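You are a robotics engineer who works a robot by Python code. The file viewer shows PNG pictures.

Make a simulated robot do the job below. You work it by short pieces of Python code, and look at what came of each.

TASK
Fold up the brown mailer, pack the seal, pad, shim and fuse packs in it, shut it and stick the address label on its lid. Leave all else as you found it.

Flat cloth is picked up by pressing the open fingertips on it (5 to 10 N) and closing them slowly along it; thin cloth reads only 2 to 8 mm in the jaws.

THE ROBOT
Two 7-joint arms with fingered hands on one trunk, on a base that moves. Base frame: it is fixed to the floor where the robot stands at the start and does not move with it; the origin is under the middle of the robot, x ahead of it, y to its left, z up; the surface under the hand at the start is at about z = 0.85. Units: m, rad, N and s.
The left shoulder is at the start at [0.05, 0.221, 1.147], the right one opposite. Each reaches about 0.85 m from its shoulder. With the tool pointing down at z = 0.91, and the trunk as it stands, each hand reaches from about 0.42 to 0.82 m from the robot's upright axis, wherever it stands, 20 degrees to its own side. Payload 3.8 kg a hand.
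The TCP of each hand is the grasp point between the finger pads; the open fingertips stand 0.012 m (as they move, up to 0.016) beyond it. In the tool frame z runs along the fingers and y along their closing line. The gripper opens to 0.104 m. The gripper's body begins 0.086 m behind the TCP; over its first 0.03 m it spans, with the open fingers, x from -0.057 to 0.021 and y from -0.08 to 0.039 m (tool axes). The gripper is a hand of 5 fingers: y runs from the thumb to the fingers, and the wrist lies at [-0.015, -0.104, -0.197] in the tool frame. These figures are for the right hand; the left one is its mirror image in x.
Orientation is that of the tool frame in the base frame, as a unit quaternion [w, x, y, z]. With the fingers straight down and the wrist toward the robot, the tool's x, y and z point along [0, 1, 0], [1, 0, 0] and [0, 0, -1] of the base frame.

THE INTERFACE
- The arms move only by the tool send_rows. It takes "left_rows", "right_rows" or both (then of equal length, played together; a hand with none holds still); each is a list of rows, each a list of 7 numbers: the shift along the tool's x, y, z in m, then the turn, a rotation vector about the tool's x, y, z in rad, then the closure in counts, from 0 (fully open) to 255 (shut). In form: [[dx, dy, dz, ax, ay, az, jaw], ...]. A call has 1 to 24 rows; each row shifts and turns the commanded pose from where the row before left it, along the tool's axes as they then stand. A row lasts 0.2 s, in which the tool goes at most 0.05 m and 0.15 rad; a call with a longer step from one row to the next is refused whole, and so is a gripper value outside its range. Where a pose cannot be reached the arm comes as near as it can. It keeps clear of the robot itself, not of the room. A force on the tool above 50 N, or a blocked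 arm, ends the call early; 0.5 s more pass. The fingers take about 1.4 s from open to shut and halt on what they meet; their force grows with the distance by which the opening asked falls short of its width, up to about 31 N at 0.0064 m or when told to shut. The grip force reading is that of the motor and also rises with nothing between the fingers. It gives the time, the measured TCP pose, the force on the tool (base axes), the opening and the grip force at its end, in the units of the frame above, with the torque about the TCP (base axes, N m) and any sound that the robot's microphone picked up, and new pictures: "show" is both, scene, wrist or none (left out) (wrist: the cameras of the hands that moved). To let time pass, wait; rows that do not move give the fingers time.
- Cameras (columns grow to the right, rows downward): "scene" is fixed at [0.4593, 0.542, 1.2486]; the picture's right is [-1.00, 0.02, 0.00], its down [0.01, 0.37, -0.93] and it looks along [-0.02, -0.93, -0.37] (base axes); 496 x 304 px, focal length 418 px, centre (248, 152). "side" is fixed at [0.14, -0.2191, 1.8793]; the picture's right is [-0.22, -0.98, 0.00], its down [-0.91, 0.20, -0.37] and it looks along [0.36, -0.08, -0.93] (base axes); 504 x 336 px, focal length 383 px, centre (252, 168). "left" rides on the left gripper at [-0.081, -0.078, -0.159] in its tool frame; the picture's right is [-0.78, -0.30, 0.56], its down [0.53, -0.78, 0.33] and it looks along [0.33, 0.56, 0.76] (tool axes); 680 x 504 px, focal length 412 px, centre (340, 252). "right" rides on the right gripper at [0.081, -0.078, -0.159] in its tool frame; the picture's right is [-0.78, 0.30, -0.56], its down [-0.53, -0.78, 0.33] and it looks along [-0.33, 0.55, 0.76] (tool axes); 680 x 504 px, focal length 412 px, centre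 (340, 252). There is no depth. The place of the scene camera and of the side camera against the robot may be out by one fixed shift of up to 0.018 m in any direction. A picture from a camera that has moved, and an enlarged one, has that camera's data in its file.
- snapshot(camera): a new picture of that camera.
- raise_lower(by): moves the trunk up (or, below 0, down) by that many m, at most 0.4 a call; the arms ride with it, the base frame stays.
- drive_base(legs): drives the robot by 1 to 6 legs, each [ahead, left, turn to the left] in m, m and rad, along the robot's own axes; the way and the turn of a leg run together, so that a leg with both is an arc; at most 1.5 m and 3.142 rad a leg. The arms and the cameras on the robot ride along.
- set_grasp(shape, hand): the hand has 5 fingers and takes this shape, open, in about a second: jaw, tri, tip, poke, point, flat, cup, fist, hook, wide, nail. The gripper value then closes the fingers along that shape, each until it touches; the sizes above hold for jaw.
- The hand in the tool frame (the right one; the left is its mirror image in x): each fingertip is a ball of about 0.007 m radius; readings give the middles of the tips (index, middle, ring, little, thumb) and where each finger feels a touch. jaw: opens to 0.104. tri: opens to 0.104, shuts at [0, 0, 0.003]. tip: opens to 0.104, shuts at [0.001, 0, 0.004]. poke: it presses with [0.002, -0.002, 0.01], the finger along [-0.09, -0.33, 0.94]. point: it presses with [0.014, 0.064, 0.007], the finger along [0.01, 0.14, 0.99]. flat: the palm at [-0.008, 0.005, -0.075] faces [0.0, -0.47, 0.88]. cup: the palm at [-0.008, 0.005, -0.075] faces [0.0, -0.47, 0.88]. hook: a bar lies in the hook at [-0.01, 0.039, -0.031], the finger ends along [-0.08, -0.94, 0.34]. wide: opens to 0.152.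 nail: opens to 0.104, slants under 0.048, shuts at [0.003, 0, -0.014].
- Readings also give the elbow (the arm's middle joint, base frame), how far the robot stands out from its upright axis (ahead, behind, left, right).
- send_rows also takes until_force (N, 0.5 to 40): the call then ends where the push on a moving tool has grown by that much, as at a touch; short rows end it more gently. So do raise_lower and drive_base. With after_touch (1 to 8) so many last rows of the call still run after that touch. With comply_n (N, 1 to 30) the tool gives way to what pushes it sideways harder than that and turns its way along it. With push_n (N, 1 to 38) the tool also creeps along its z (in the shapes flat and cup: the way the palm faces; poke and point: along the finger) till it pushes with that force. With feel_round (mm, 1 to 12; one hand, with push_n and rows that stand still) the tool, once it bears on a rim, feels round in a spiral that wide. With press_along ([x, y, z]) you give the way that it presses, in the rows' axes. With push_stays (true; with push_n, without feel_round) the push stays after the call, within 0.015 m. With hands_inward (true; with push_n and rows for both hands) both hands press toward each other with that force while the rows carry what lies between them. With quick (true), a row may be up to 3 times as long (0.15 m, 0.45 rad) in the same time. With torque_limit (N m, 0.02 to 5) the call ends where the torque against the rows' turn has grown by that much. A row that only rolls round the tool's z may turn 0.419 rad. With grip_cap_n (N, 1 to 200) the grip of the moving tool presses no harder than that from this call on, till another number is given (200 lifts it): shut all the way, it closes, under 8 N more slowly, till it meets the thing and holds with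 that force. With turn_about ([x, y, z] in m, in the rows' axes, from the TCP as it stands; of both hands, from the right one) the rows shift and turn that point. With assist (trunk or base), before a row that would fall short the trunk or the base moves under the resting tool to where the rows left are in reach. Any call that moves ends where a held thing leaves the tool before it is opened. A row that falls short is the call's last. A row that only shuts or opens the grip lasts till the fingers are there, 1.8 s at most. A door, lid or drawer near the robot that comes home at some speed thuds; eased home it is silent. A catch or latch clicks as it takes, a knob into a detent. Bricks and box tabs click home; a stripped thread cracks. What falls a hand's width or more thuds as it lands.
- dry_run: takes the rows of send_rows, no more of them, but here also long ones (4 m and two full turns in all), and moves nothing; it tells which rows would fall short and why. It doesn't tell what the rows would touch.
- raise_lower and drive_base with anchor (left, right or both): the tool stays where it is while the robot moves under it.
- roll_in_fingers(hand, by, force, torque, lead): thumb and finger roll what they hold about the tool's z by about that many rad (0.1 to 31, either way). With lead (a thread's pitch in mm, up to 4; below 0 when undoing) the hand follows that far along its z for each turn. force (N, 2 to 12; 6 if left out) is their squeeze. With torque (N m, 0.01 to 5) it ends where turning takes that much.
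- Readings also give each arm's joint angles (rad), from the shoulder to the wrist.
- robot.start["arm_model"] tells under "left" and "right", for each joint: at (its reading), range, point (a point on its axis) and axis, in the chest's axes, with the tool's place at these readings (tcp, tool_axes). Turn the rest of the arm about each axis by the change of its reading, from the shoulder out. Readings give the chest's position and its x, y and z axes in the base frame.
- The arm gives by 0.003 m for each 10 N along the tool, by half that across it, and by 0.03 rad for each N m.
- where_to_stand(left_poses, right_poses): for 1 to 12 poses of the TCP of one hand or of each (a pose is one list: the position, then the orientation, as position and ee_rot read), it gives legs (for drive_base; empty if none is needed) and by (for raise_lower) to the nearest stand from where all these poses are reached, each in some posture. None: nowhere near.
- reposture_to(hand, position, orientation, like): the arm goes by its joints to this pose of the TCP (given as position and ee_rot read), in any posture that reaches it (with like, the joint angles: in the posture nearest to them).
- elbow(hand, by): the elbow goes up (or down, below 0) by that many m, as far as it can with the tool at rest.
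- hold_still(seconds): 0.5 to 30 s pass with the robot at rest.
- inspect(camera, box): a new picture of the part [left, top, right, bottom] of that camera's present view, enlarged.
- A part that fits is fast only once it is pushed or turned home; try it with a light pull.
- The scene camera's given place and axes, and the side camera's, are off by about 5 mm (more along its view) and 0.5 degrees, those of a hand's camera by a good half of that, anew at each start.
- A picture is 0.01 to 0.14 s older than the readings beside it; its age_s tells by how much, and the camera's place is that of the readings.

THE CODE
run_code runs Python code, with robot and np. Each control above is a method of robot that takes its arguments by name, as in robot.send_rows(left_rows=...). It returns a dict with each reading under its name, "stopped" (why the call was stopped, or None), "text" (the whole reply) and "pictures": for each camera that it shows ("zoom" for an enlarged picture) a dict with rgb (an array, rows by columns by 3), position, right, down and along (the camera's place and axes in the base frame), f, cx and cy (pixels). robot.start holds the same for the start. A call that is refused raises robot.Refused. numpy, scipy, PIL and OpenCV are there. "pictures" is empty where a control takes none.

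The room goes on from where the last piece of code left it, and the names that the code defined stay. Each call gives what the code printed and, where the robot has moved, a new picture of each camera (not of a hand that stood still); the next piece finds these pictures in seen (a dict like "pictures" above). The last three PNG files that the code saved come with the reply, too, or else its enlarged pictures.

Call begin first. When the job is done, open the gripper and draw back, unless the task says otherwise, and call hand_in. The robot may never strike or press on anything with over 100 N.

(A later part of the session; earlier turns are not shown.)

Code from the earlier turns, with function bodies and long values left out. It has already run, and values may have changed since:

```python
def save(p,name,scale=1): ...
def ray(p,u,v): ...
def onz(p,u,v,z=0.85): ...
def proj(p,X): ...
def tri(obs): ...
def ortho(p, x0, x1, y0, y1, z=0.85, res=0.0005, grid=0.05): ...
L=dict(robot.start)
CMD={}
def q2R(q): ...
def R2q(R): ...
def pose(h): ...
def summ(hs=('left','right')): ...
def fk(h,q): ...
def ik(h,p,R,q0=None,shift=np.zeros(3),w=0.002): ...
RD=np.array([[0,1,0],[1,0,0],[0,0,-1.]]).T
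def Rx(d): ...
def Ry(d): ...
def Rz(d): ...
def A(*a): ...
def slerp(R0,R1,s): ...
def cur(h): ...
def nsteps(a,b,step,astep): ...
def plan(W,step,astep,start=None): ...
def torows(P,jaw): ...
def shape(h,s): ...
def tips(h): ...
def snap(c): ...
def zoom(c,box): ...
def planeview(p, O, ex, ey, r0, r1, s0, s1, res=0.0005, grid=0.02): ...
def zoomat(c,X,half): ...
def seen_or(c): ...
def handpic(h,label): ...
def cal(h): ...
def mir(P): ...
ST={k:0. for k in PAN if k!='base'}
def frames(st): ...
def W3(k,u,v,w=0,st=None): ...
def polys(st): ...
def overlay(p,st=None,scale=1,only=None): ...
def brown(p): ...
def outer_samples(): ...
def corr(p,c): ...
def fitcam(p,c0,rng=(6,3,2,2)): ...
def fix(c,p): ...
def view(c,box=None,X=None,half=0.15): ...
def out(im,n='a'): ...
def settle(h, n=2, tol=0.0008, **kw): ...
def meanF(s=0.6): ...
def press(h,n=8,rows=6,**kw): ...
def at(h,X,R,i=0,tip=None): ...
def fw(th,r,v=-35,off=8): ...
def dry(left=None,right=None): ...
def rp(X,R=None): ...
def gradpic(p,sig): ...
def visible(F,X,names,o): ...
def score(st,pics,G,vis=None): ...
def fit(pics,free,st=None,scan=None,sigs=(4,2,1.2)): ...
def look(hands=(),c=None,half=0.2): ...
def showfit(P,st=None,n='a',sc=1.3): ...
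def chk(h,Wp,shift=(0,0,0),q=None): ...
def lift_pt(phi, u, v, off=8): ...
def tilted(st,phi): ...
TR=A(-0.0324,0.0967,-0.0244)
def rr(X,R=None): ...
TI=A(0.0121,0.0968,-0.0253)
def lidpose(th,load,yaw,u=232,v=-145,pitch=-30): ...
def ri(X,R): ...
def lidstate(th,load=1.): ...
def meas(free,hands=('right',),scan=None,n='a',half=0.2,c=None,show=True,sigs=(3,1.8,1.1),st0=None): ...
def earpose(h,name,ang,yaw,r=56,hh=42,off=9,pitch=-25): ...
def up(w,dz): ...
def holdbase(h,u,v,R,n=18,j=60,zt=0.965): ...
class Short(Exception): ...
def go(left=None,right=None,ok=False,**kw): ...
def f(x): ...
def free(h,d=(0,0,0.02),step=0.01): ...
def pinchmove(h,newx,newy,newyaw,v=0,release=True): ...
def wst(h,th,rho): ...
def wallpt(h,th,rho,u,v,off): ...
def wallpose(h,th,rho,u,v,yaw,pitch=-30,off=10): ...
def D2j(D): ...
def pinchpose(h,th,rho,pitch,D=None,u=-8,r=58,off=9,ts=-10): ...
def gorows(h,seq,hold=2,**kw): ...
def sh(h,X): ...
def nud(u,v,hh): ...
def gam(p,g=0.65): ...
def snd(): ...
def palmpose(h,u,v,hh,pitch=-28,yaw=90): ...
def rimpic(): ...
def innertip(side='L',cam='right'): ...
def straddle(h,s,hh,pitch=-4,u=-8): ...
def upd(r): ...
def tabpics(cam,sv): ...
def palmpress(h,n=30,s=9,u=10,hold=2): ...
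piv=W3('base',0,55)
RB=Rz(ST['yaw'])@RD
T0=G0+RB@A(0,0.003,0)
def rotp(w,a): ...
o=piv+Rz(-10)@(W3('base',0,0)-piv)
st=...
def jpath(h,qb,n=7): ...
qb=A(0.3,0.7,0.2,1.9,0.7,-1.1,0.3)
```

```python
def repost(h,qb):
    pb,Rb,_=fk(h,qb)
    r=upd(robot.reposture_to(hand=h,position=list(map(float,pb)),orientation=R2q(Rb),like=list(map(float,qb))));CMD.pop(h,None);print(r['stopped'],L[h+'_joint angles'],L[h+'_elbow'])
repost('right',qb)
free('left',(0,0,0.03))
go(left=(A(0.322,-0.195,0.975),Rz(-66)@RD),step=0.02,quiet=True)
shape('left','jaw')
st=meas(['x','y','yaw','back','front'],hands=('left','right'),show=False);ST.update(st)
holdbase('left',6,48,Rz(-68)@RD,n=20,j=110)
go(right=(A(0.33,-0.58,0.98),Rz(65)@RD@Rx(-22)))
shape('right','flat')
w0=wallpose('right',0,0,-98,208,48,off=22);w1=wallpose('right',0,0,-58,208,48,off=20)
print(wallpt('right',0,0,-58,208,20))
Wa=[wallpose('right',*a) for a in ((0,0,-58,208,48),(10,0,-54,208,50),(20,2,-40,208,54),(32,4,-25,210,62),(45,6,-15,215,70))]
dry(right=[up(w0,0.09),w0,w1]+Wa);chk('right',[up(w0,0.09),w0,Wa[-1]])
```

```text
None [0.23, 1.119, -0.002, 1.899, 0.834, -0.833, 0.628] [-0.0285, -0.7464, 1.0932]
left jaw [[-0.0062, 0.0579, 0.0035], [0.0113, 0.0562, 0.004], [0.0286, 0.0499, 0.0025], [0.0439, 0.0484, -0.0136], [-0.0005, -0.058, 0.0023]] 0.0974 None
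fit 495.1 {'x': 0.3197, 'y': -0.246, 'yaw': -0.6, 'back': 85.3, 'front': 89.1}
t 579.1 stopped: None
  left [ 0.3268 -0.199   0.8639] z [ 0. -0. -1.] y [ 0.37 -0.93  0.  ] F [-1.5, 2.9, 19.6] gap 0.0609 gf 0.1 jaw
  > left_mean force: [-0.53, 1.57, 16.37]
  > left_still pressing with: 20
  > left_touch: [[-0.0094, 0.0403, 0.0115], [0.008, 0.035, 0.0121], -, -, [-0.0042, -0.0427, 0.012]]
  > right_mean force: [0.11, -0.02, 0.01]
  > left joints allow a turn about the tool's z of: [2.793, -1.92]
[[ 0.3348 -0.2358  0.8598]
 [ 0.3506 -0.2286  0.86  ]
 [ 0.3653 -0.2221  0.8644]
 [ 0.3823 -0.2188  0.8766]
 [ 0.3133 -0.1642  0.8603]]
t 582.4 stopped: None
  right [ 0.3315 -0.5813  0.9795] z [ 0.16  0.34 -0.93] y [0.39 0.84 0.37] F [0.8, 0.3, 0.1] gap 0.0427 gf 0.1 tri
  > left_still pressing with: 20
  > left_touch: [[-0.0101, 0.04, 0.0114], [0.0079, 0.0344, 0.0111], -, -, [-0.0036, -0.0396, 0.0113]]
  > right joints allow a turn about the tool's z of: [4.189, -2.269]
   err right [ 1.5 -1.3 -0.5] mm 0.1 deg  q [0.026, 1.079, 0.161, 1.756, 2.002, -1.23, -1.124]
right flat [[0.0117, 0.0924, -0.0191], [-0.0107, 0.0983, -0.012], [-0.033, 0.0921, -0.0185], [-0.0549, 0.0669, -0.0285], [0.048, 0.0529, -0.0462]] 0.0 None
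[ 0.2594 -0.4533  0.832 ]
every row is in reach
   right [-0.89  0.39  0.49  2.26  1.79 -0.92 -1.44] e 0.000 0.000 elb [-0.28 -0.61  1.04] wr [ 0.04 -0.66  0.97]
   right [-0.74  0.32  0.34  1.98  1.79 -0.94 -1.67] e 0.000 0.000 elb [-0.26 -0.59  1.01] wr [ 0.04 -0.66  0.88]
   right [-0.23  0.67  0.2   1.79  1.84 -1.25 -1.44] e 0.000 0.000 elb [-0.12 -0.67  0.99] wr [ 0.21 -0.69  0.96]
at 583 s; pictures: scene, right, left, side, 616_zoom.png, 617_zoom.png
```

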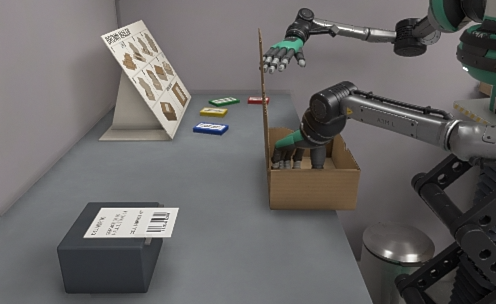

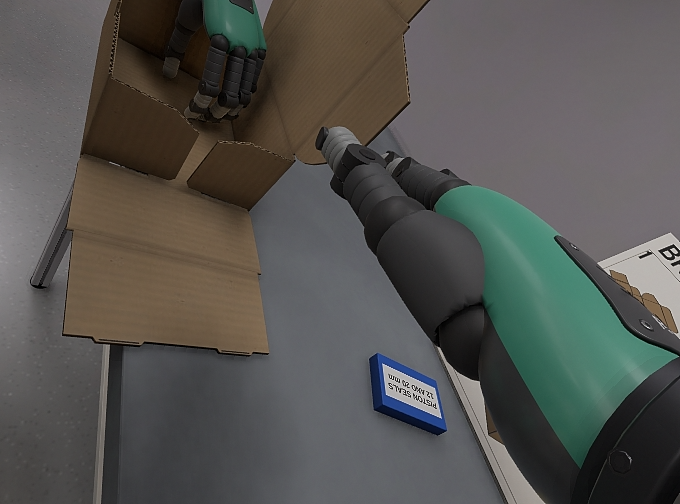

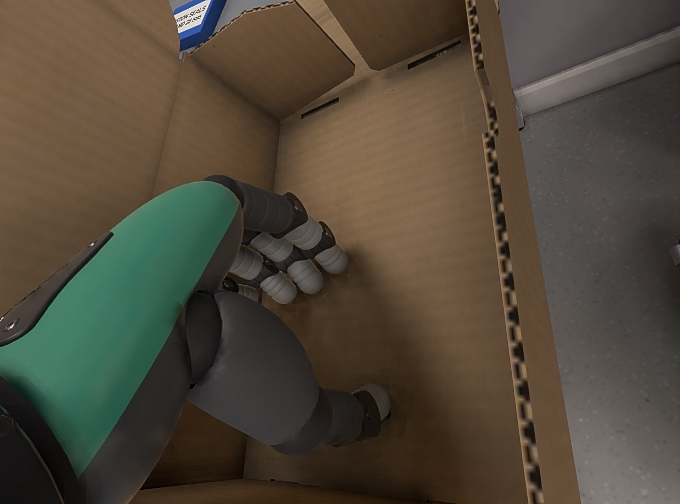

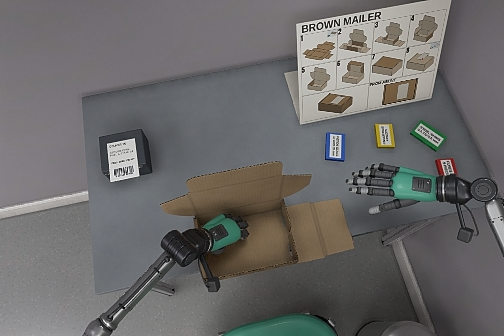

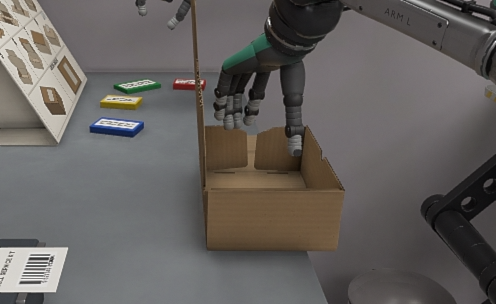

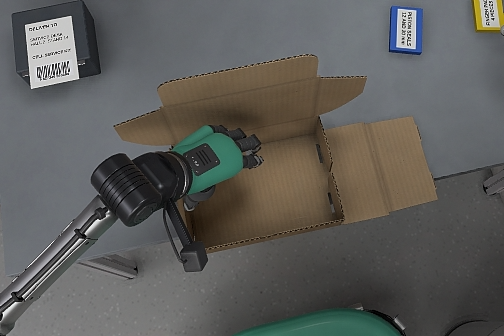

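```python
RN=Rz(ST['yaw']+90)@RD@Rx(-28)
def nudr(u,v,hh): return at('right',W3('base',u,v,hh),RN,tip=TI)
go(right=[nudr(60,-215,170),nudr(115,-215,168),nudr(115,-148,165)],step=0.02,hold=1,quiet=True)
go(right=[nudr(90,-148,165),nudr(68,-148,165)],step=0.006,hold=3)
meanF(6)
go(right=[nudr(100,-148,165),nudr(112,-148,165),nudr(112,-215,168),nudr(20,-230,168)],step=0.01,hold=1,quiet=True)
st=meas(['x','y','yaw','back','lid','front','earBR','earFR'],hands=('right','left'),scan={'back':4});ST.update(st)
```

```text
t 589.1 stopped: None
  right [ 0.3976 -0.4688  0.9462] z [ 0.    0.46 -0.89] y [0.01 0.89 0.46] F [1.2, 0.4, 1.3] gap 0.0964 gf 0.1 flat
  > left_mean force: [-0.19, -0.99, 19.75]
  > left_still pressing with: 20
  > left_touch: [[-0.01, 0.0395, 0.0106], [0.0078, 0.0341, 0.0109], -, -, [-0.0045, -0.0403, 0.0105]]
  > right_mean force: [0.75, -0.01, -0.14]
  > right_touch: [[0.0188, 0.1005, -0.0315], -, -, -, -]
  > right joints allow a turn about the tool's z of: [4.014, -1.745]
   err right [ 0.2 -0.4 -3. ] mm 0.4 deg  q [0.712, 0.689, -0.384, 1.271, 1.902, -1.55, -1.381]
fit 584.0 {'x': 0.3198, 'y': -0.245, 'yaw': -0.6, 'back': 91.5, 'lid': 1.0, 'front': 88.5, 'earBR': 86.2, 'earFR': 90.8}
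at 600 s; pictures: scene, right, side, a.png
```

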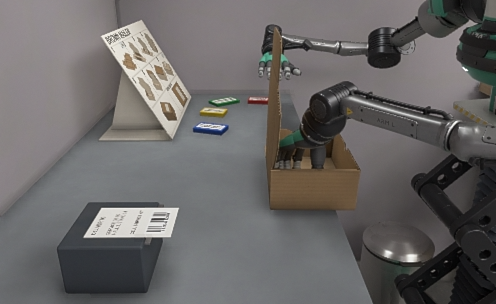

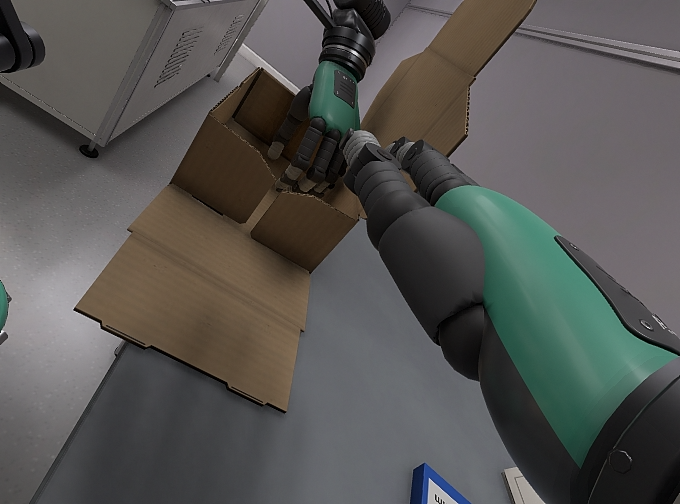

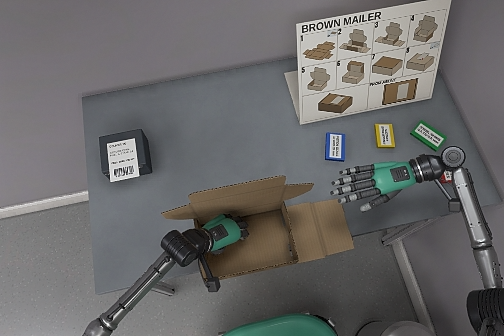

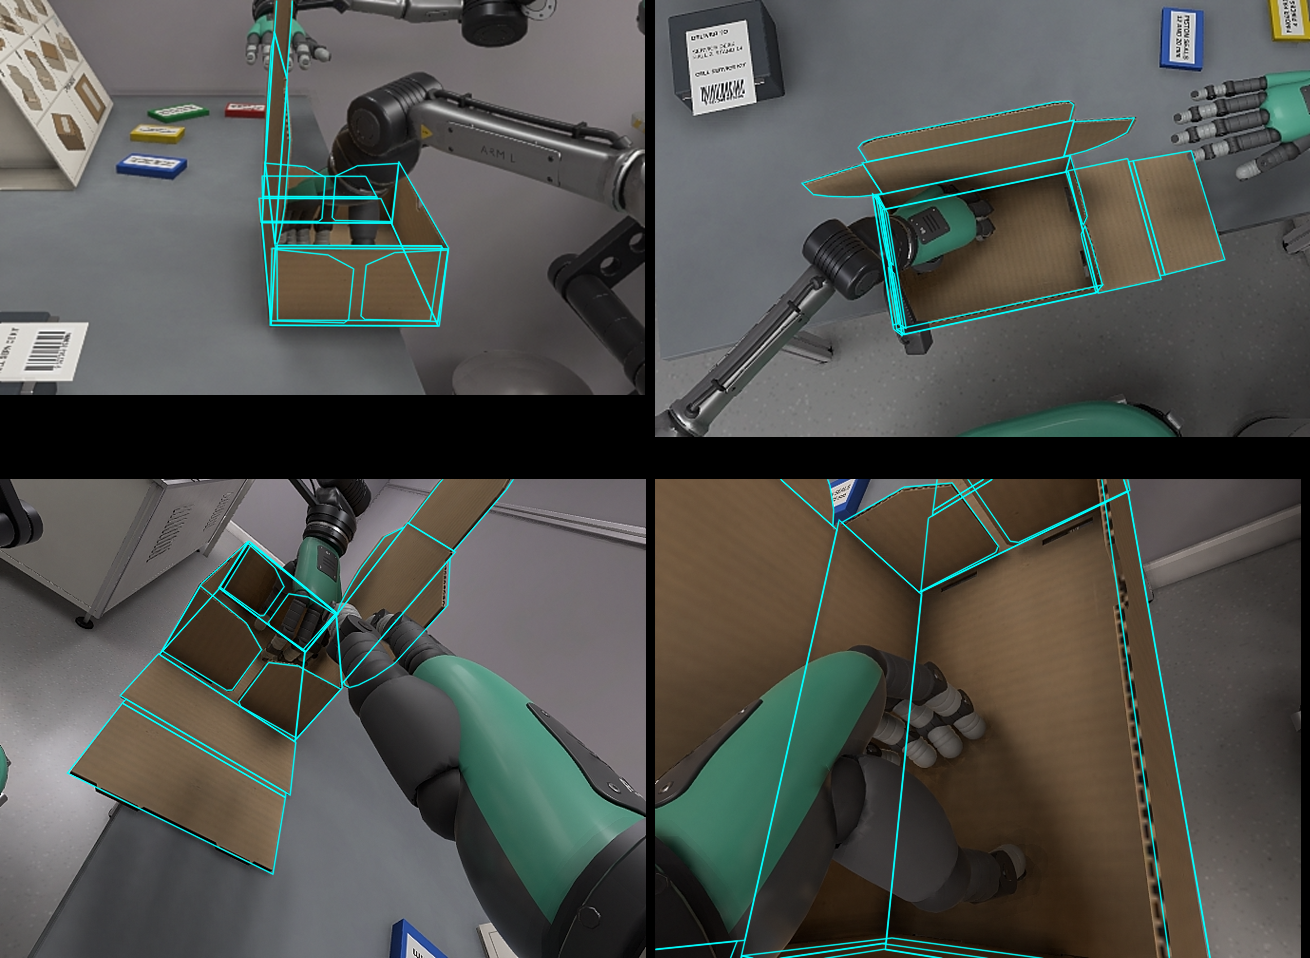

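```python
RN2=Rz(ST['yaw']+50)@RD@Rx(-28)
def nudf(u,v,hh): return at('right',W3('base',u,v,hh),RN2,tip=TR)
go(right=[nudf(30,-200,170),nudf(40,-135,168),nudf(56,-130,168)],step=0.02,hold=1,quiet=True);settle('right')
go(right=nudf(80,-130,168),step=0.004,hold=2)
go(right=[nudf(50,-130,168),nudf(10,-220,168)],step=0.01,hold=1,quiet=True)
st=meas(['x','y','yaw','back','lid','dustR'],hands=('right','left'),scan={'back':4},show=False);ST.update(st);out(np.zeros((8,8,3)),'a')
```

```text
t 605.2 stopped: None
  right [ 0.3259 -0.4101  0.9529] z [ 0.3   0.36 -0.88] y [0.57 0.67 0.47] F [-1.1, -0.4, 0.8] gap 0.0959 gf 0.1 flat
  > left_mean force: [0.16, -0.51, 19.73]
  > left_still pressing with: 20
  > left_touch: [[-0.0096, 0.0396, 0.0118], [0.0083, 0.0339, 0.0113], -, -, [-0.0039, -0.0406, 0.0106]]
  > right_mean force: [-0.02, 0.26, 0.06]
  > right joints allow a turn about the tool's z of: [2.269, -3.142]
   err right [ 0.1  0.8 -0.2] mm 0.3 deg  q [-0.003, 1.086, -0.197, 2.213, 1.391, -0.552, -0.408]
fit 547.5 {'x': 0.3204, 'y': -0.2434, 'yaw': -1.0, 'back': 85.2, 'lid': 0.0, 'dustR': 1.1}
at 608 s; pictures: scene, right, side, a.png
```

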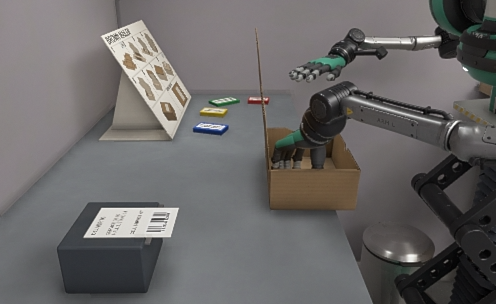

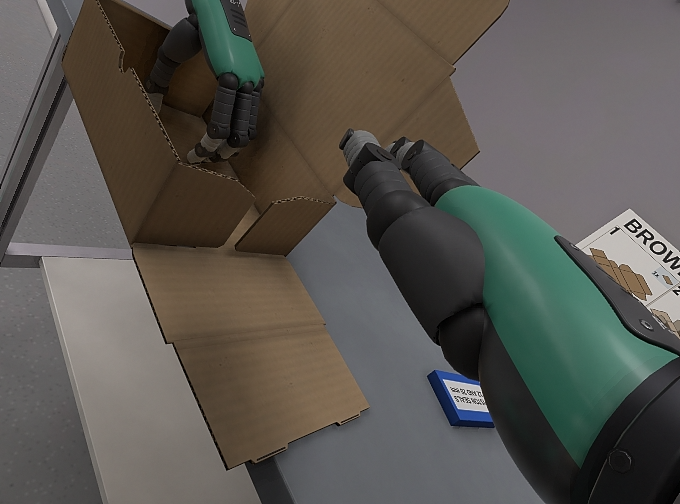

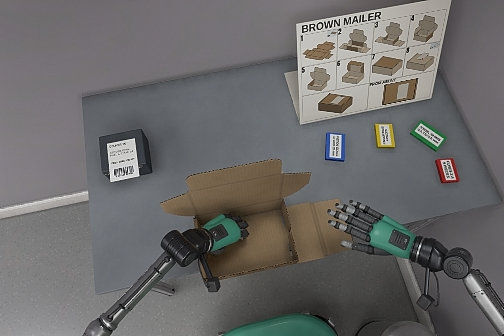

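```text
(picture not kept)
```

```python
go(right=[nudr(60,-215,170),nudr(115,-215,168),nudr(112,-148,165)],step=0.02,hold=1,quiet=True);settle('right')
go(right=[nudr(87,-148,165)],step=0.004,hold=2,quiet=True)
go(right=[nudr(110,-148,165),nudr(110,-215,168),nudr(20,-230,168)],step=0.015,hold=1,quiet=True)
st=meas(['x','y','yaw','back','lid','dustR'],hands=('right','left'),scan={'back':4},show=False);ST.update(st)
w0=wallpose('right',0,0,-100,208,48,off=22);w1=wallpose('right',0,0,-62,208,48,off=20)
Wa=[wallpose('right',*a) for a in ((0,0,-62,208,48),(10,0,-56,208,50),(20,2,-40,208,54),(32,4,-25,210,62),(45,6,-15,215,70))]
go(right=[up(w0,0.09),w0],step=0.02,hold=1,quiet=True);print(settle('right'),tips('right')[1:4])
go(right=[w1]+Wa,step=0.007,hold=2)
st=meas(['x','y','yaw','outR','rimR','inR'],hands=('left',),st0=wst('right',47,6),scan={'outR':15})
```

```text
fit 581.7 {'x': 0.32, 'y': -0.2439, 'yaw': -0.7, 'back': 88.2, 'lid': 0.3, 'dustR': 1.0}
[-0.0011  0.0001 -0.0011] [[ 0.2181 -0.4513  0.8328]
 [ 0.2275 -0.4735  0.8316]
 [ 0.2277 -0.5054  0.831 ]]
t 629.6 stopped: None
  right [ 0.2653 -0.5108  0.8457] z [ 0.18  0.47 -0.87] y [0.31 0.81 0.5 ] F [-1.1, -0.7, -1.4] gap 0.0 gf 0.1 flat
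  > left_mean force: [-0.13, -0.34, 19.75]
  > left_still pressing with: 20
  > left_touch: [[-0.0096, 0.0405, 0.0109], [0.0078, 0.0342, 0.0108], -, -, [-0.0038, -0.0404, 0.0109]]
  > right_mean force: [-0.52, -0.78, -1.24]
  > right_touch: [-, [-0.0069, 0.1163, -0.0213], -, -, -]
  > right joints allow a turn about the tool's z of: [0.873, -2.269]
   err right [ 1.9 -0.6  0.1] mm 0.2 deg  q [-0.269, 0.846, 0.105, 1.803, 2.011, -1.093, -1.487]
fit 427.2 {'x': 0.3204, 'y': -0.2454, 'yaw': -0.6, 'outR': 44.7, 'rimR': 3.5, 'inR': 3.4}
at 630 s; pictures: scene, right, side, a.png
```

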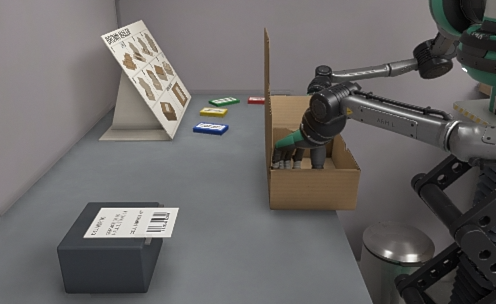

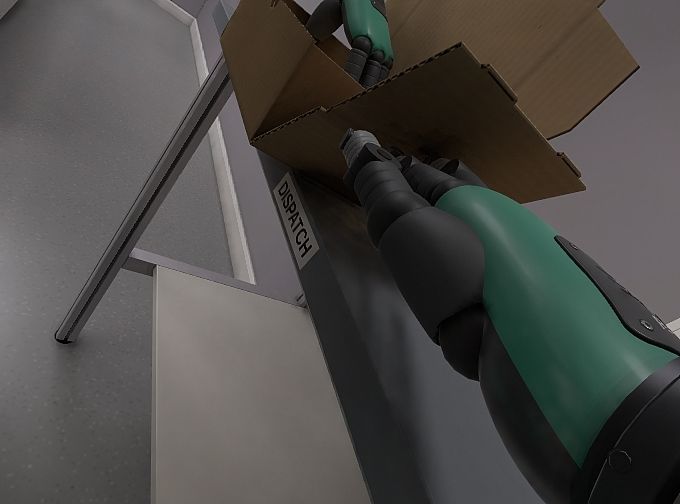

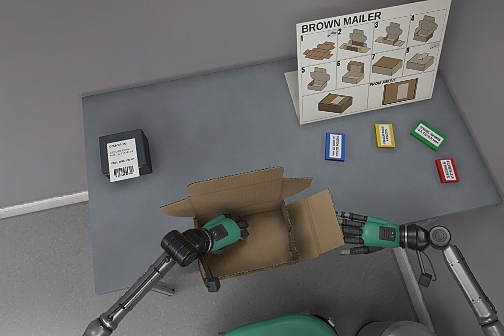

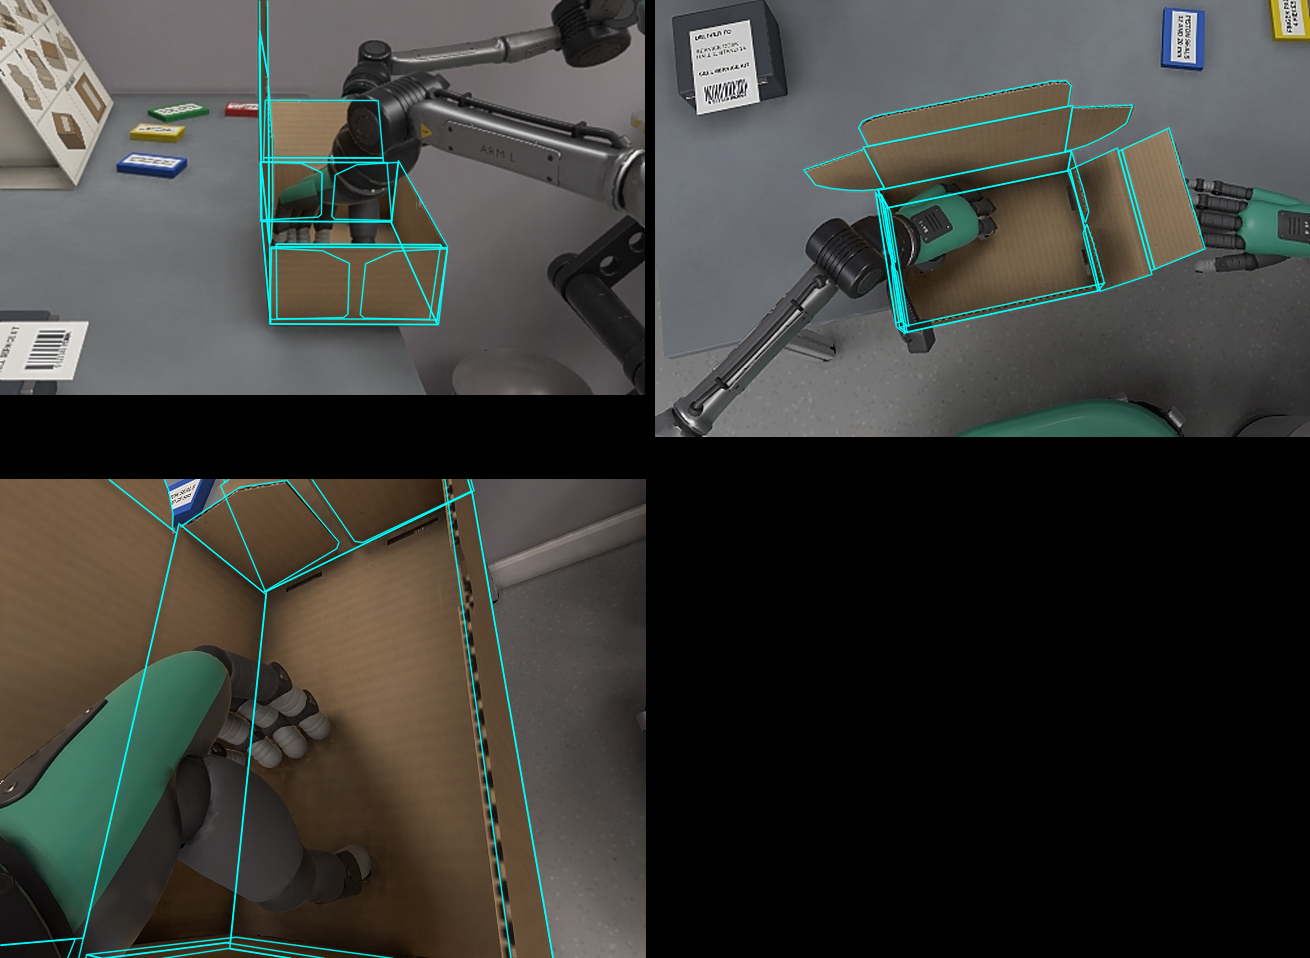

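```python
ST.update(x=st['x'],y=st['y'],yaw=st['yaw'])
Wa=[wallpose('right',*a) for a in ((56,10,-8,226,77),(68,14,-3,235,83),(80,18,-2,240,87),(90,22,-2,240,88),(91,38,-2,240,88),(91,54,-2,240,88))]
go(right=Wa,step=0.007,hold=3)
Wa=[wallpose('right',91,rho,-2,240,88,pitch=pt,off=9) for rho,pt in ((68,-24),(80,-16),(92,-8),(104,-2),(118,4))]
go(right=Wa,step=0.005,hold=3,until_force=10)
st=meas(['x','y','yaw','outR','rimR','inR','back'],hands=('left','right'),st0=wst('right',90,112),scan={'outR':10,'inR':15})
```

```text
t 635.8 stopped: None
  right [ 0.3015 -0.4173  0.8991] z [ 0.03  0.51 -0.86] y [0.04 0.86 0.51] F [1.5, -2.0, 2.3] gap 0.0 gf 0.0 flat
  > left_mean force: [0.32, -0.06, 19.49]
  > left_still pressing with: 20
  > left_touch: [[-0.0103, 0.0392, 0.0116], [0.0078, 0.0336, 0.0107], -, -, [-0.0044, -0.0405, 0.0122]]
  > right_mean force: [0.61, -1.69, 2.84]
  > right_touch: [-, [-0.0114, 0.107, -0.0128], -, -, -]
  > right joints allow a turn about the tool's z of: [3.665, -2.094]
   err right [-1.2 -0.   3.4] mm 0.8 deg  q [0.237, 0.777, -0.258, 1.719, 1.932, -1.29, -1.356]
t 637.9 stopped: None
  right [ 0.3027 -0.4262  0.9128] z [ 0.   -0.06 -1.  ] y [ 0.05  1.   -0.06] F [-1.1, 1.2, 3.1] gap 0.0959 gf 0.1 flat
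  > left_mean force: [0.67, -0.76, 19.26]
  > left_still pressing with: 20
  > left_touch: [[-0.0096, 0.0397, 0.0112], [0.0068, 0.0347, 0.0104], -, -, [-0.0032, -0.0399, 0.0108]]
  > right_mean force: [-0.78, 1.16, 2.29]
  > right_touch: [-, [-0.0099, 0.1024, -0.0137], -, -, -]
  > right joints allow a turn about the tool's z of: [2.094, -2.618]
   err right [1.  1.1 1.2] mm 0.6 deg  q [0.586, 0.866, -0.565, 1.929, 1.454, -1.429, -0.834]
fit 437.8 {'x': 0.3199, 'y': -0.2454, 'yaw': -0.7, 'outR': 89.9, 'rimR': 55.8, 'inR': 55.8, 'back': 87.9}
at 638 s; pictures: scene, right, side, a.png
```

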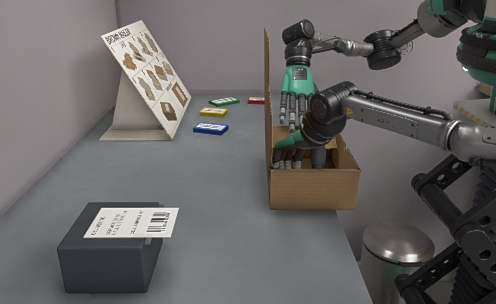

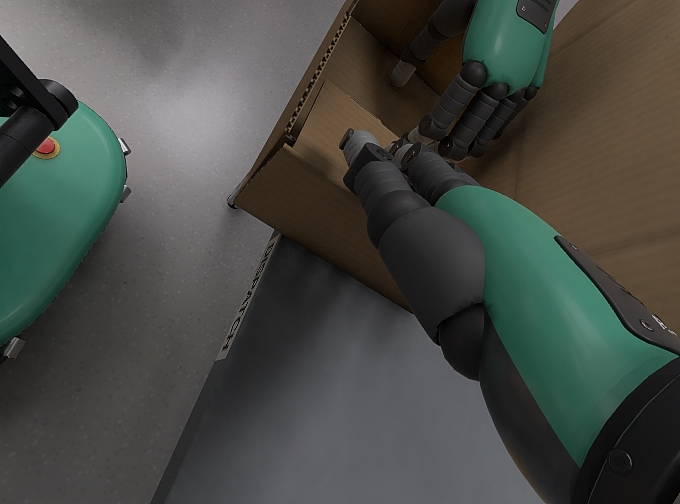

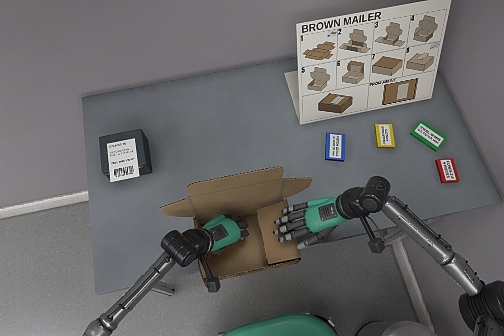

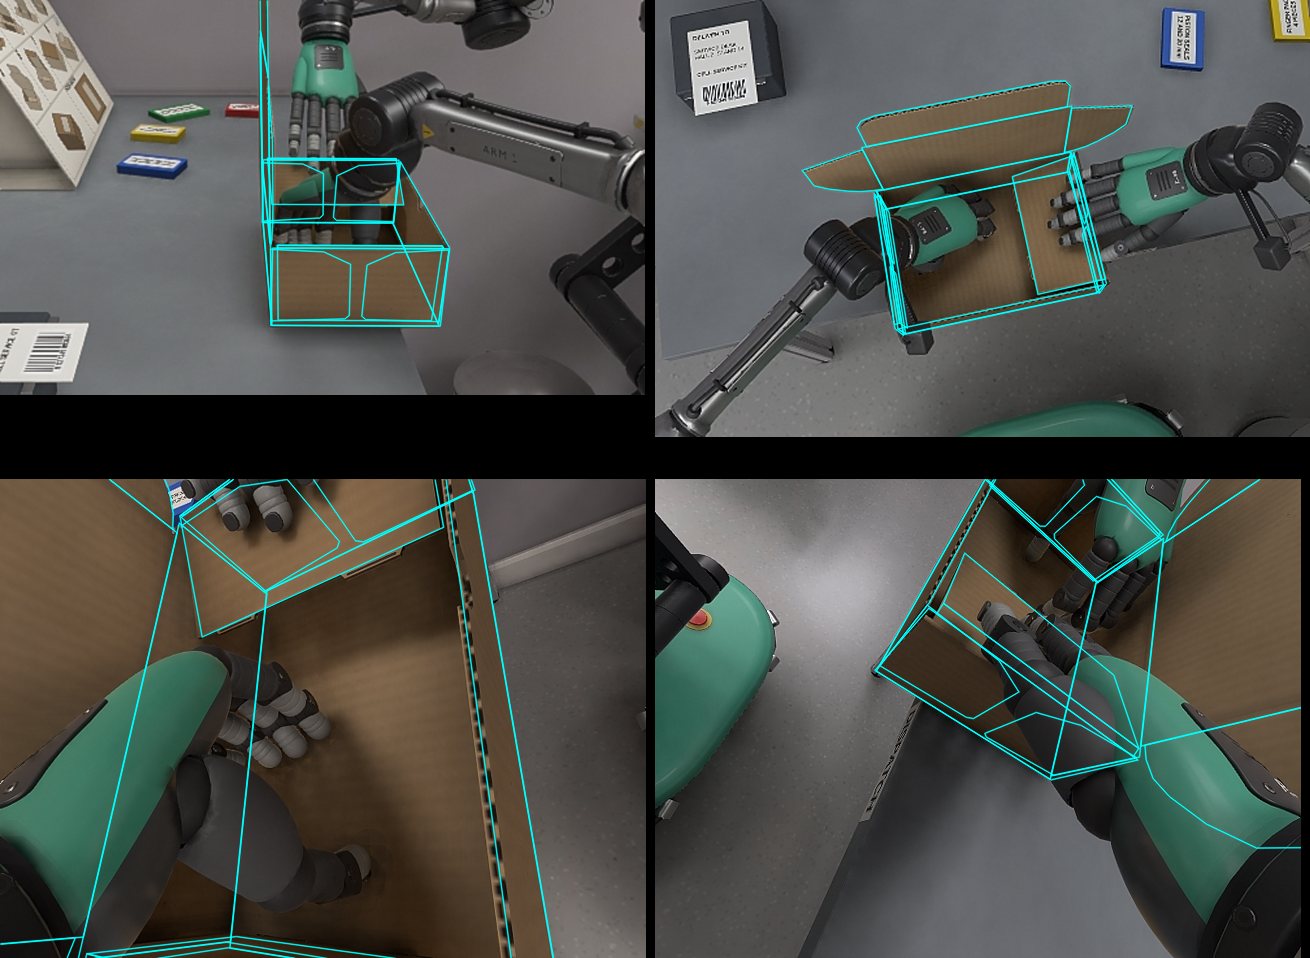

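```python
meanF(6)
Wb=[wallpose('right',th,rho,-2,240,88,pitch=pt,off=o) for th,rho,pt,o in ((91,100,-4,10),(86,85,-12,12),(78,72,-18,16),(68,60,-22,22),(60,45,-24,34))]
go(right=Wb,step=0.01,hold=1,quiet=True)
go(right=(W3('base',-8,-255,150),Rz(ST['yaw']+88)@RD@Rx(-20)),quiet=True)
shape('right','jaw')
st=meas(['x','y','yaw','outR','rimR','inR','back'],hands=('left','right'),st0=wst('right',70,78),scan={'outR':15,'inR':25})
```

```text
right jaw [[0.0061, 0.0618, 0.001], [-0.0109, 0.061, 0.0045], [-0.0279, 0.0653, -0.0026], [-0.0443, 0.0608, -0.0222], [0.0085, -0.0533, 0.0035]] 0.0975 None
fit 515.9 {'x': 0.3199, 'y': -0.2422, 'yaw': -0.7, 'outR': 65.2, 'rimR': 39.7, 'inR': 39.7, 'back': 88.0}
at 649 s; pictures: scene, right, side, a.png
```

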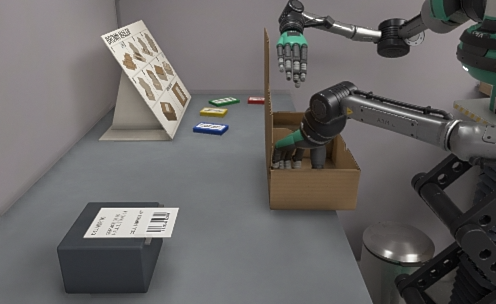

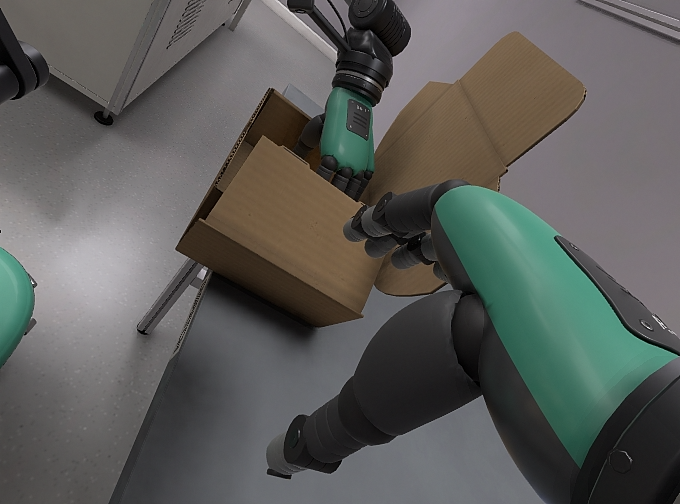

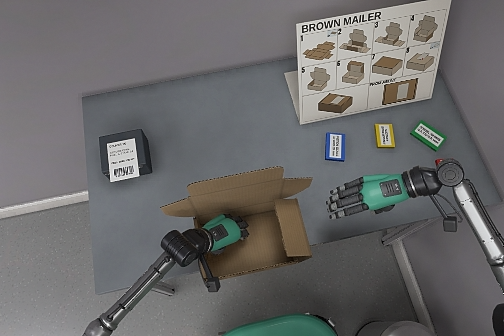

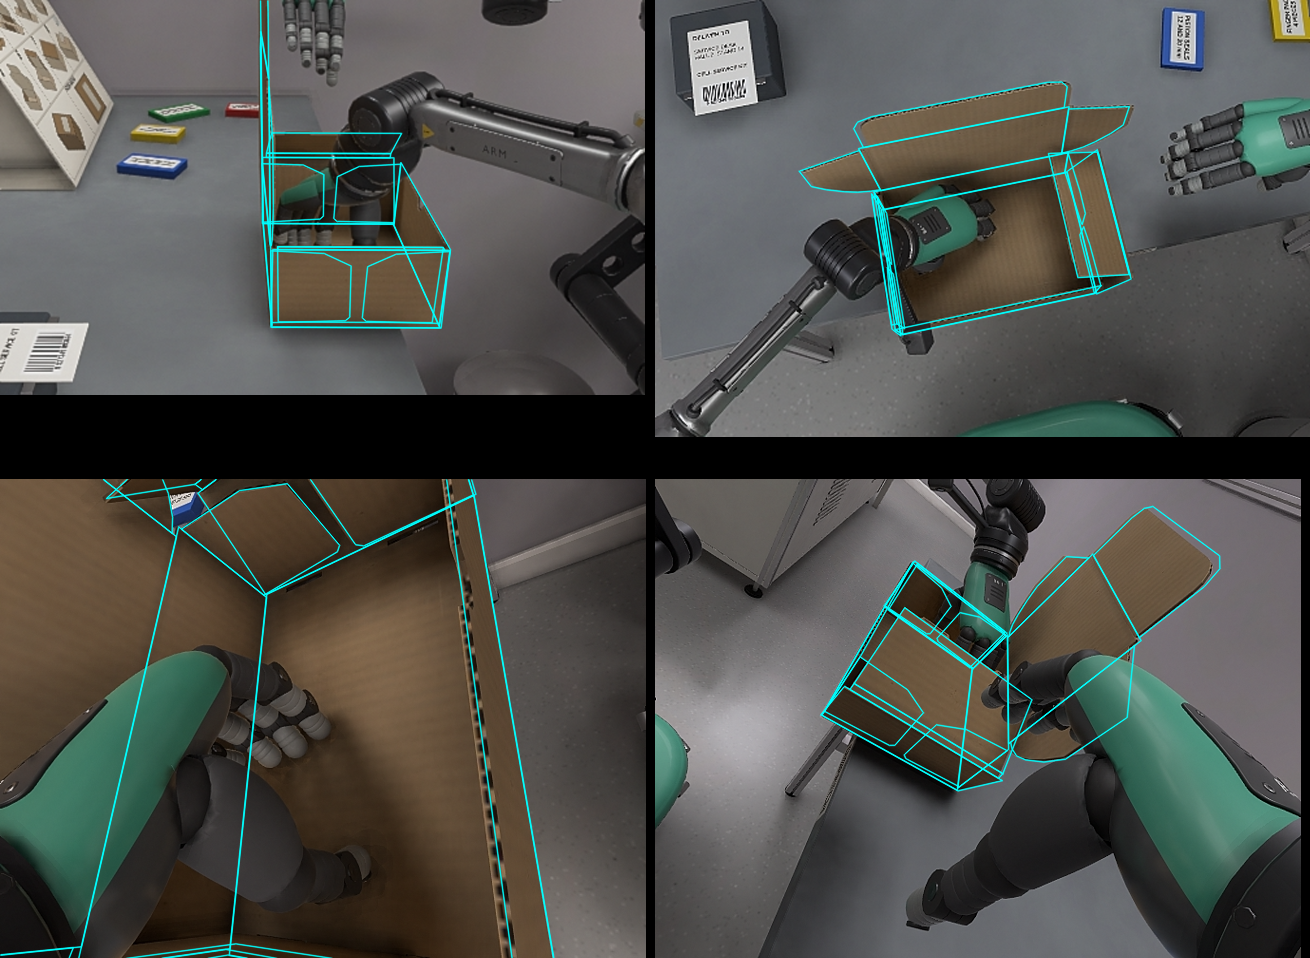

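```python
ST.update(x=0.3199,y=-0.2452,yaw=-0.7,back=88)
wA,jA=pinchpose('right',65,79,20,D=0.091,off=22)
go(right=[up(wA,0.025),wA],jr=jA,step=0.02,hold=2,quiet=True);print(settle('right'))
seq=[pinchpose('right',th,rho,pt,D=0.091) for th,rho,pt in ((66,79,20),(71,80,20),(76,81,19),(81,82,18),(86,84,17),(90,88,15),(91,95,13),(91,102,11))]
seq+=[pinchpose('right',91,108,9,D=0.085),pinchpose('right',91,114,7,D=0.080),pinchpose('right',90,120,5,ts=-14)]
gorows('right',seq,hold=2,grip_cap_n=20);print(sh('right',tips('right'))[[0,1,4]].ravel())
seq=[pinchpose('right',90,rho,pt,ts=-13) for rho,pt in ((128,2),(136,0),(143,-3),(150,-5))]
r=gorows('right',seq,hold=3,until_force=9);print(sh('right',tips('right'))[[0,1,4]].ravel())
if not r['stopped']:
    seq=[]
    for rho,pt,j in ((157,-6,168),(164,-6,184),(170,-6,200),(176,-6,214),(180,-6,230),(180,-6,255)):
        w,_=pinchpose('right',90,rho,pt,r=52);seq.append((w,j))
    gorows('right',seq,hold=3,until_force=12);print(sh('right',tips('right'))[[0,1,4]].ravel())
out(np.vstack([tabpics('left',-1)[100:400],np.hstack([gam(view('right',X=W3('base',-73,-116,78),half=0.016))[100:400],gam(view('left',X=W3('base',0,-111,10),half=0.06))[100:400]])]),'a')
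```

```text
[-0.0004  0.0009 -0.001 ]
t 657.5 stopped: None
  right [ 0.3097 -0.3423  0.9142] z [-0.    0.08 -1.  ] y [0.01 1.   0.08] F [0.4, -1.3, 2.2] gap 0.0443 gf 1.9 jaw
  > left_mean force: [1.11, -0.24, 19.57]
  > left_still pressing with: 20
  > left_touch: [[-0.01, 0.0387, 0.0103], [0.0082, 0.0345, 0.0112], -, -, [-0.0042, -0.0404, 0.0113]]
  > right_mean force: [0.01, -4.67, 2.94]
  > right_touch: [-, [-0.0126, 0.0277, 0.011], -, -, [-0.0003, -0.0208, 0.0034]]
  > right joints allow a turn about the tool's z of: [2.094, -2.618]
   err [-1.  -1.9  2.1]
[-14.9  51.9  61.    1.6  52.4  61.9  -9.3  -5.1  58.3]
t 659.5 stopped: None
  right [ 0.3091 -0.3481  0.892 ] z [-0.   -0.09 -1.  ] y [ 0.01  1.   -0.09] F [0.2, 2.6, 1.3] gap 0.0422 gf 0.1 jaw
  > left_mean force: [0.16, -1.36, 19.59]
  > left_still pressing with: 20
  > left_touch: [[-0.0105, 0.0402, 0.0114], [0.0081, 0.035, 0.0114], -, -, [-0.0046, -0.04, 0.0111]]
  > right_mean force: [0.06, 1.43, 1.84]
  > right_touch: [[0.0065, 0.0223, 0.0068], [-0.0113, 0.0234, 0.0077], -, -, -]
  > right joints allow a turn about the tool's z of: [2.094, -2.618]
   err [-1.5 -0.1  0.3]
[-16.1  44.1  33.9   1.4  43.6  34.3  -9.6 -13.7  39.8]
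t 666.4 stopped: None
  right [ 0.3098 -0.3572  0.8866] z [-0.   -0.09 -1.  ] y [ 0.01  1.   -0.09] F [-0.8, 6.3, 6.4] gap 0.0318 gf 5.2 jaw
  > left_mean force: [0.78, -1.32, 19.36]
  > left_still pressing with: 20
  > left_touch: [[-0.0103, 0.0396, 0.0116], [0.0086, 0.0341, 0.0109], -, -, [-0.0037, -0.0403, 0.0113]]
  > right_mean force: [-0.82, 6.32, 5.72]
  > right_touch: [[0.0062, 0.02, 0.0059], [-0.0108, 0.0193, 0.006], [-0.0274, 0.018, 0.003], -, -]
  > right joints allow a turn about the tool's z of: [2.094, -2.618]
   err [-0.7  3.   3.9]
[-15.6  31.5  28.8   2.2  31.3  27.3  -9.7 -11.7  34.8]
at 667 s; pictures: scene, right, side, a.png
```

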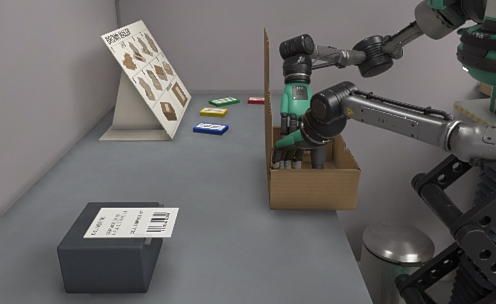

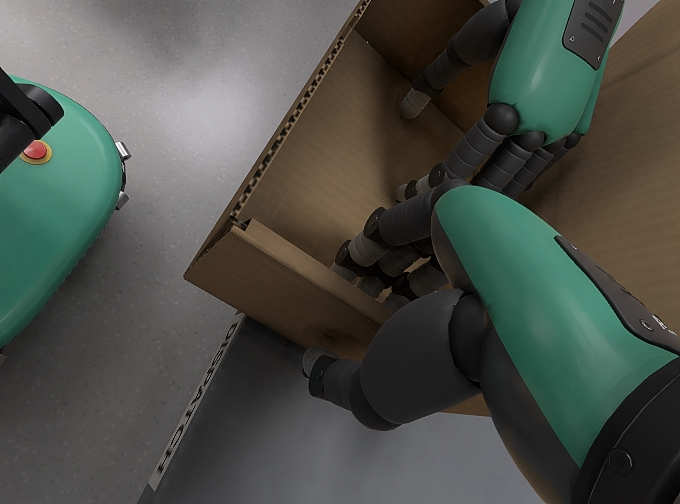

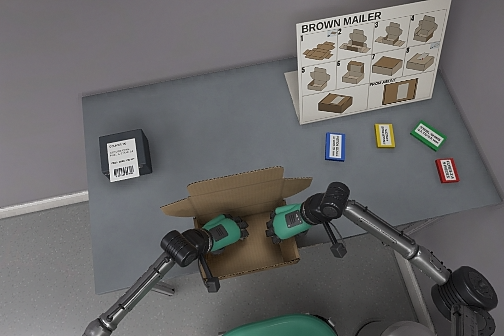

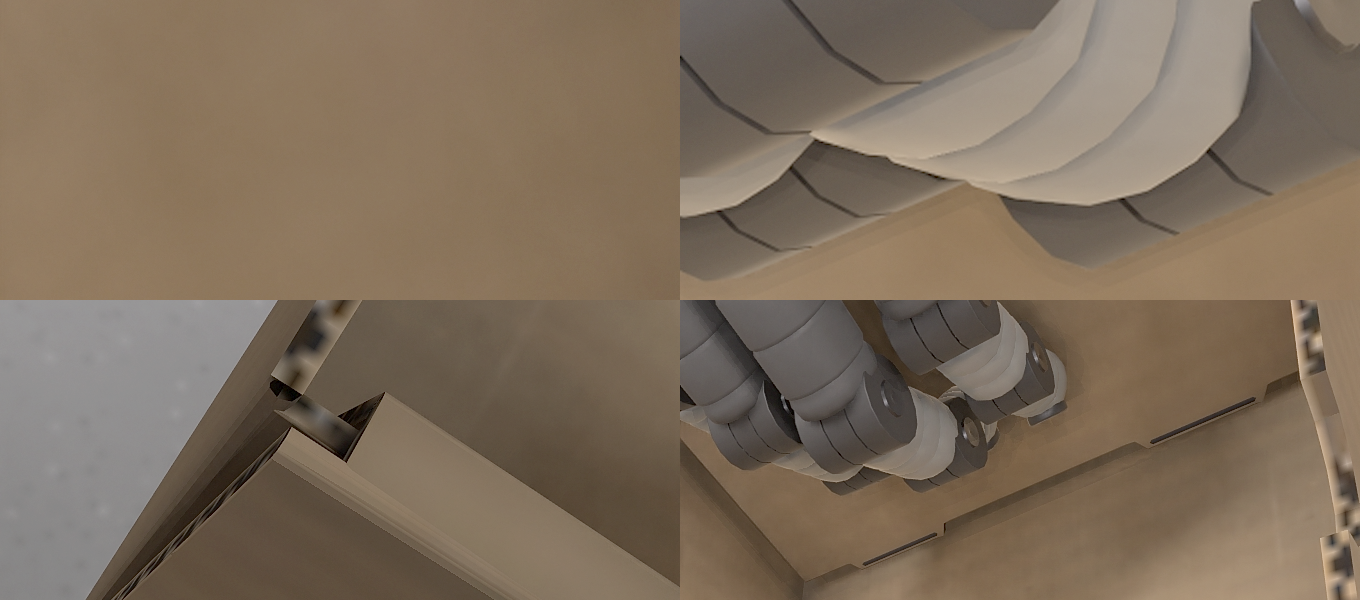

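```python
p,R=pose('right');print(sh('right',p),sh('right',cur('right')[0]))
go(right=(cur('right')[0]+A(0,0.008,0.003),cur('right')[1]),jr=255,hold=6,grip_cap_n=25,ok=True);print(sh('right',tips('right'))[[0,1,4]].ravel())
out(np.hstack([gam(view('right',X=W3('base',-73,-116,78),half=0.016))[100:400],gam(view('left',X=W3('base',0,-111,10),half=0.06))[100:400]]),'a')
```

```text
[[-8.7  6.9 34.6]] [[-8.   3.9 30.7]]
t 670.8 stopped: None
  right [ 0.309  -0.352   0.8869] z [-0.   -0.1  -0.99] y [ 0.01  0.99 -0.1 ] F [-0.1, -0.7, 2.4] gap 0.0232 gf 16.8 jaw
  > left_mean force: [0.39, -0.52, 19.48]
  > left_still pressing with: 20
  > left_touch: [[-0.0104, 0.0392, 0.0114], [0.0083, 0.0354, 0.0112], -, -, [-0.0038, -0.0399, 0.0099]]
  > right_mean force: [-0.04, -0.18, 0.98]
  > right_touch: [[0.0063, 0.0138, 0.0059], [-0.0112, 0.0141, 0.0066], -, -, [0.0006, -0.0116, 0.0019]]
  > right joints allow a turn about the tool's z of: [2.094, -2.618]
   err right [-1.5  0.2  1.2] mm 0.3 deg  q [0.726, 0.688, -0.798, 1.848, 1.307, -1.398, -0.738]
[-15.2  30.6  29.3   1.4  30.5  29.  -10.   -4.1  34.9]
at 671 s; pictures: scene, right, side, a.png
```

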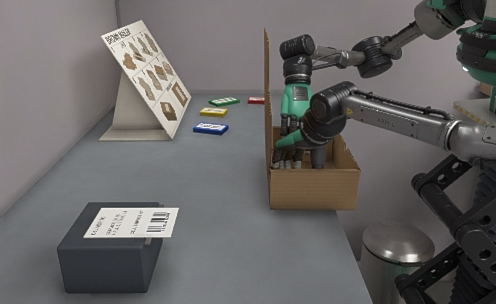

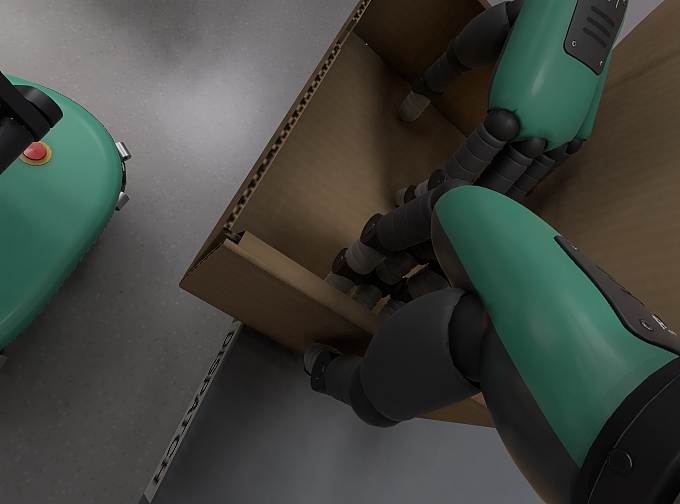

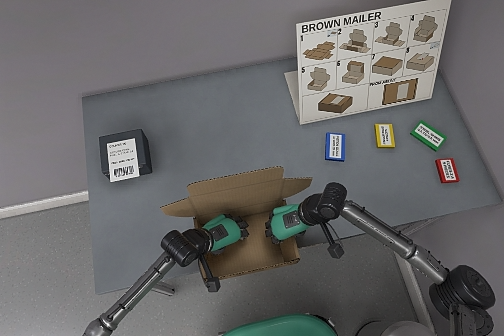

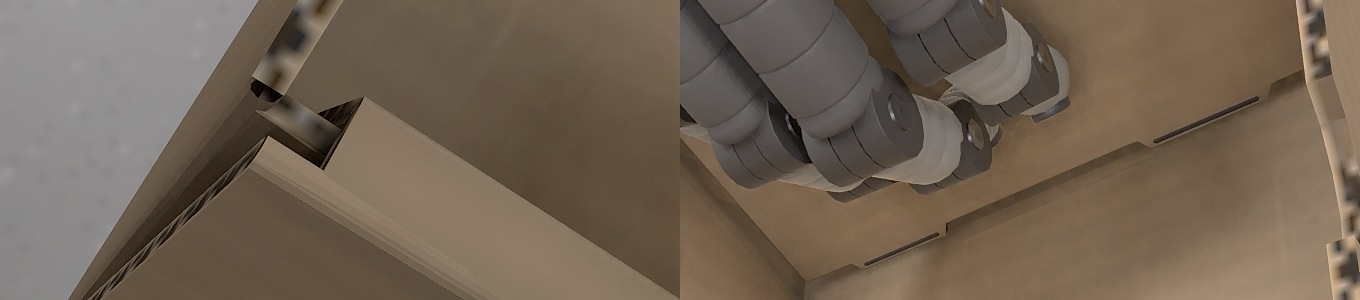

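```python
go(right=cur('right'),jr=150,hold=2,ok=True,quiet=True)
go(right=straddle('right',14,17,pitch=-4),step=0.005,hold=2,ok=True,quiet=True);print(settle('right'),sh('right',tips('right'))[[0,1,4]].ravel(),L.get('right_touch'))
seq=[(straddle('right',s,17,pitch=-4),j) for s,j in ((13,165),(12,180),(10,200),(8,220),(6,240),(4,255))]
gorows('right',seq,hold=6,grip_cap_n=40);print(sh('right',tips('right'))[[0,1,4]].ravel())
out(np.hstack([gam(view('right',X=W3('base',-73,-116,78),half=0.016))[100:400],gam(view('left',X=W3('base',0,-111,10),half=0.06))[100:400]]),'a')
```

```text
[-0.0009 -0.0005 -0.0008] [-13.3  43.   12.5   3.9  42.7  12.   -6.6 -15.3  18.1] [[0.0063, 0.0229, 0.007], None, None, None, None]
t 678.2 stopped: None
  right [ 0.3107 -0.3586  0.8692] z [ 0.   -0.06 -1.  ] y [ 0.    1.   -0.06] F [-0.2, 2.6, 0.1] gap 0.0117 gf 30.9 jaw
  > left_mean force: [0.35, -0.33, 19.72]
  > left_still pressing with: 20
  > left_touch: [[-0.0106, 0.0384, 0.0113], [0.0078, 0.0344, 0.0107], -, -, [-0.0028, -0.0409, 0.0112]]
  > right_mean force: [-1.01, 1.48, -0.09]
  > right_touch: [[0.0008, 0.0083, 0.003], [-0.0102, 0.0076, 0.0029], [-0.0276, 0.007, -0.0003], [-0.0429, 0.0064, -0.0125], [-0.0001, -0.0017, 0.0005]]
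  > right joints allow a turn about the tool's z of: [2.618, -2.618]
   err [0.2 1.5 0.2]
[-9.3 17.5 13.5  2.4 17.  13.4 -8.5 -0.3 17. ]
at 678 s; pictures: scene, right, side, a.png
```

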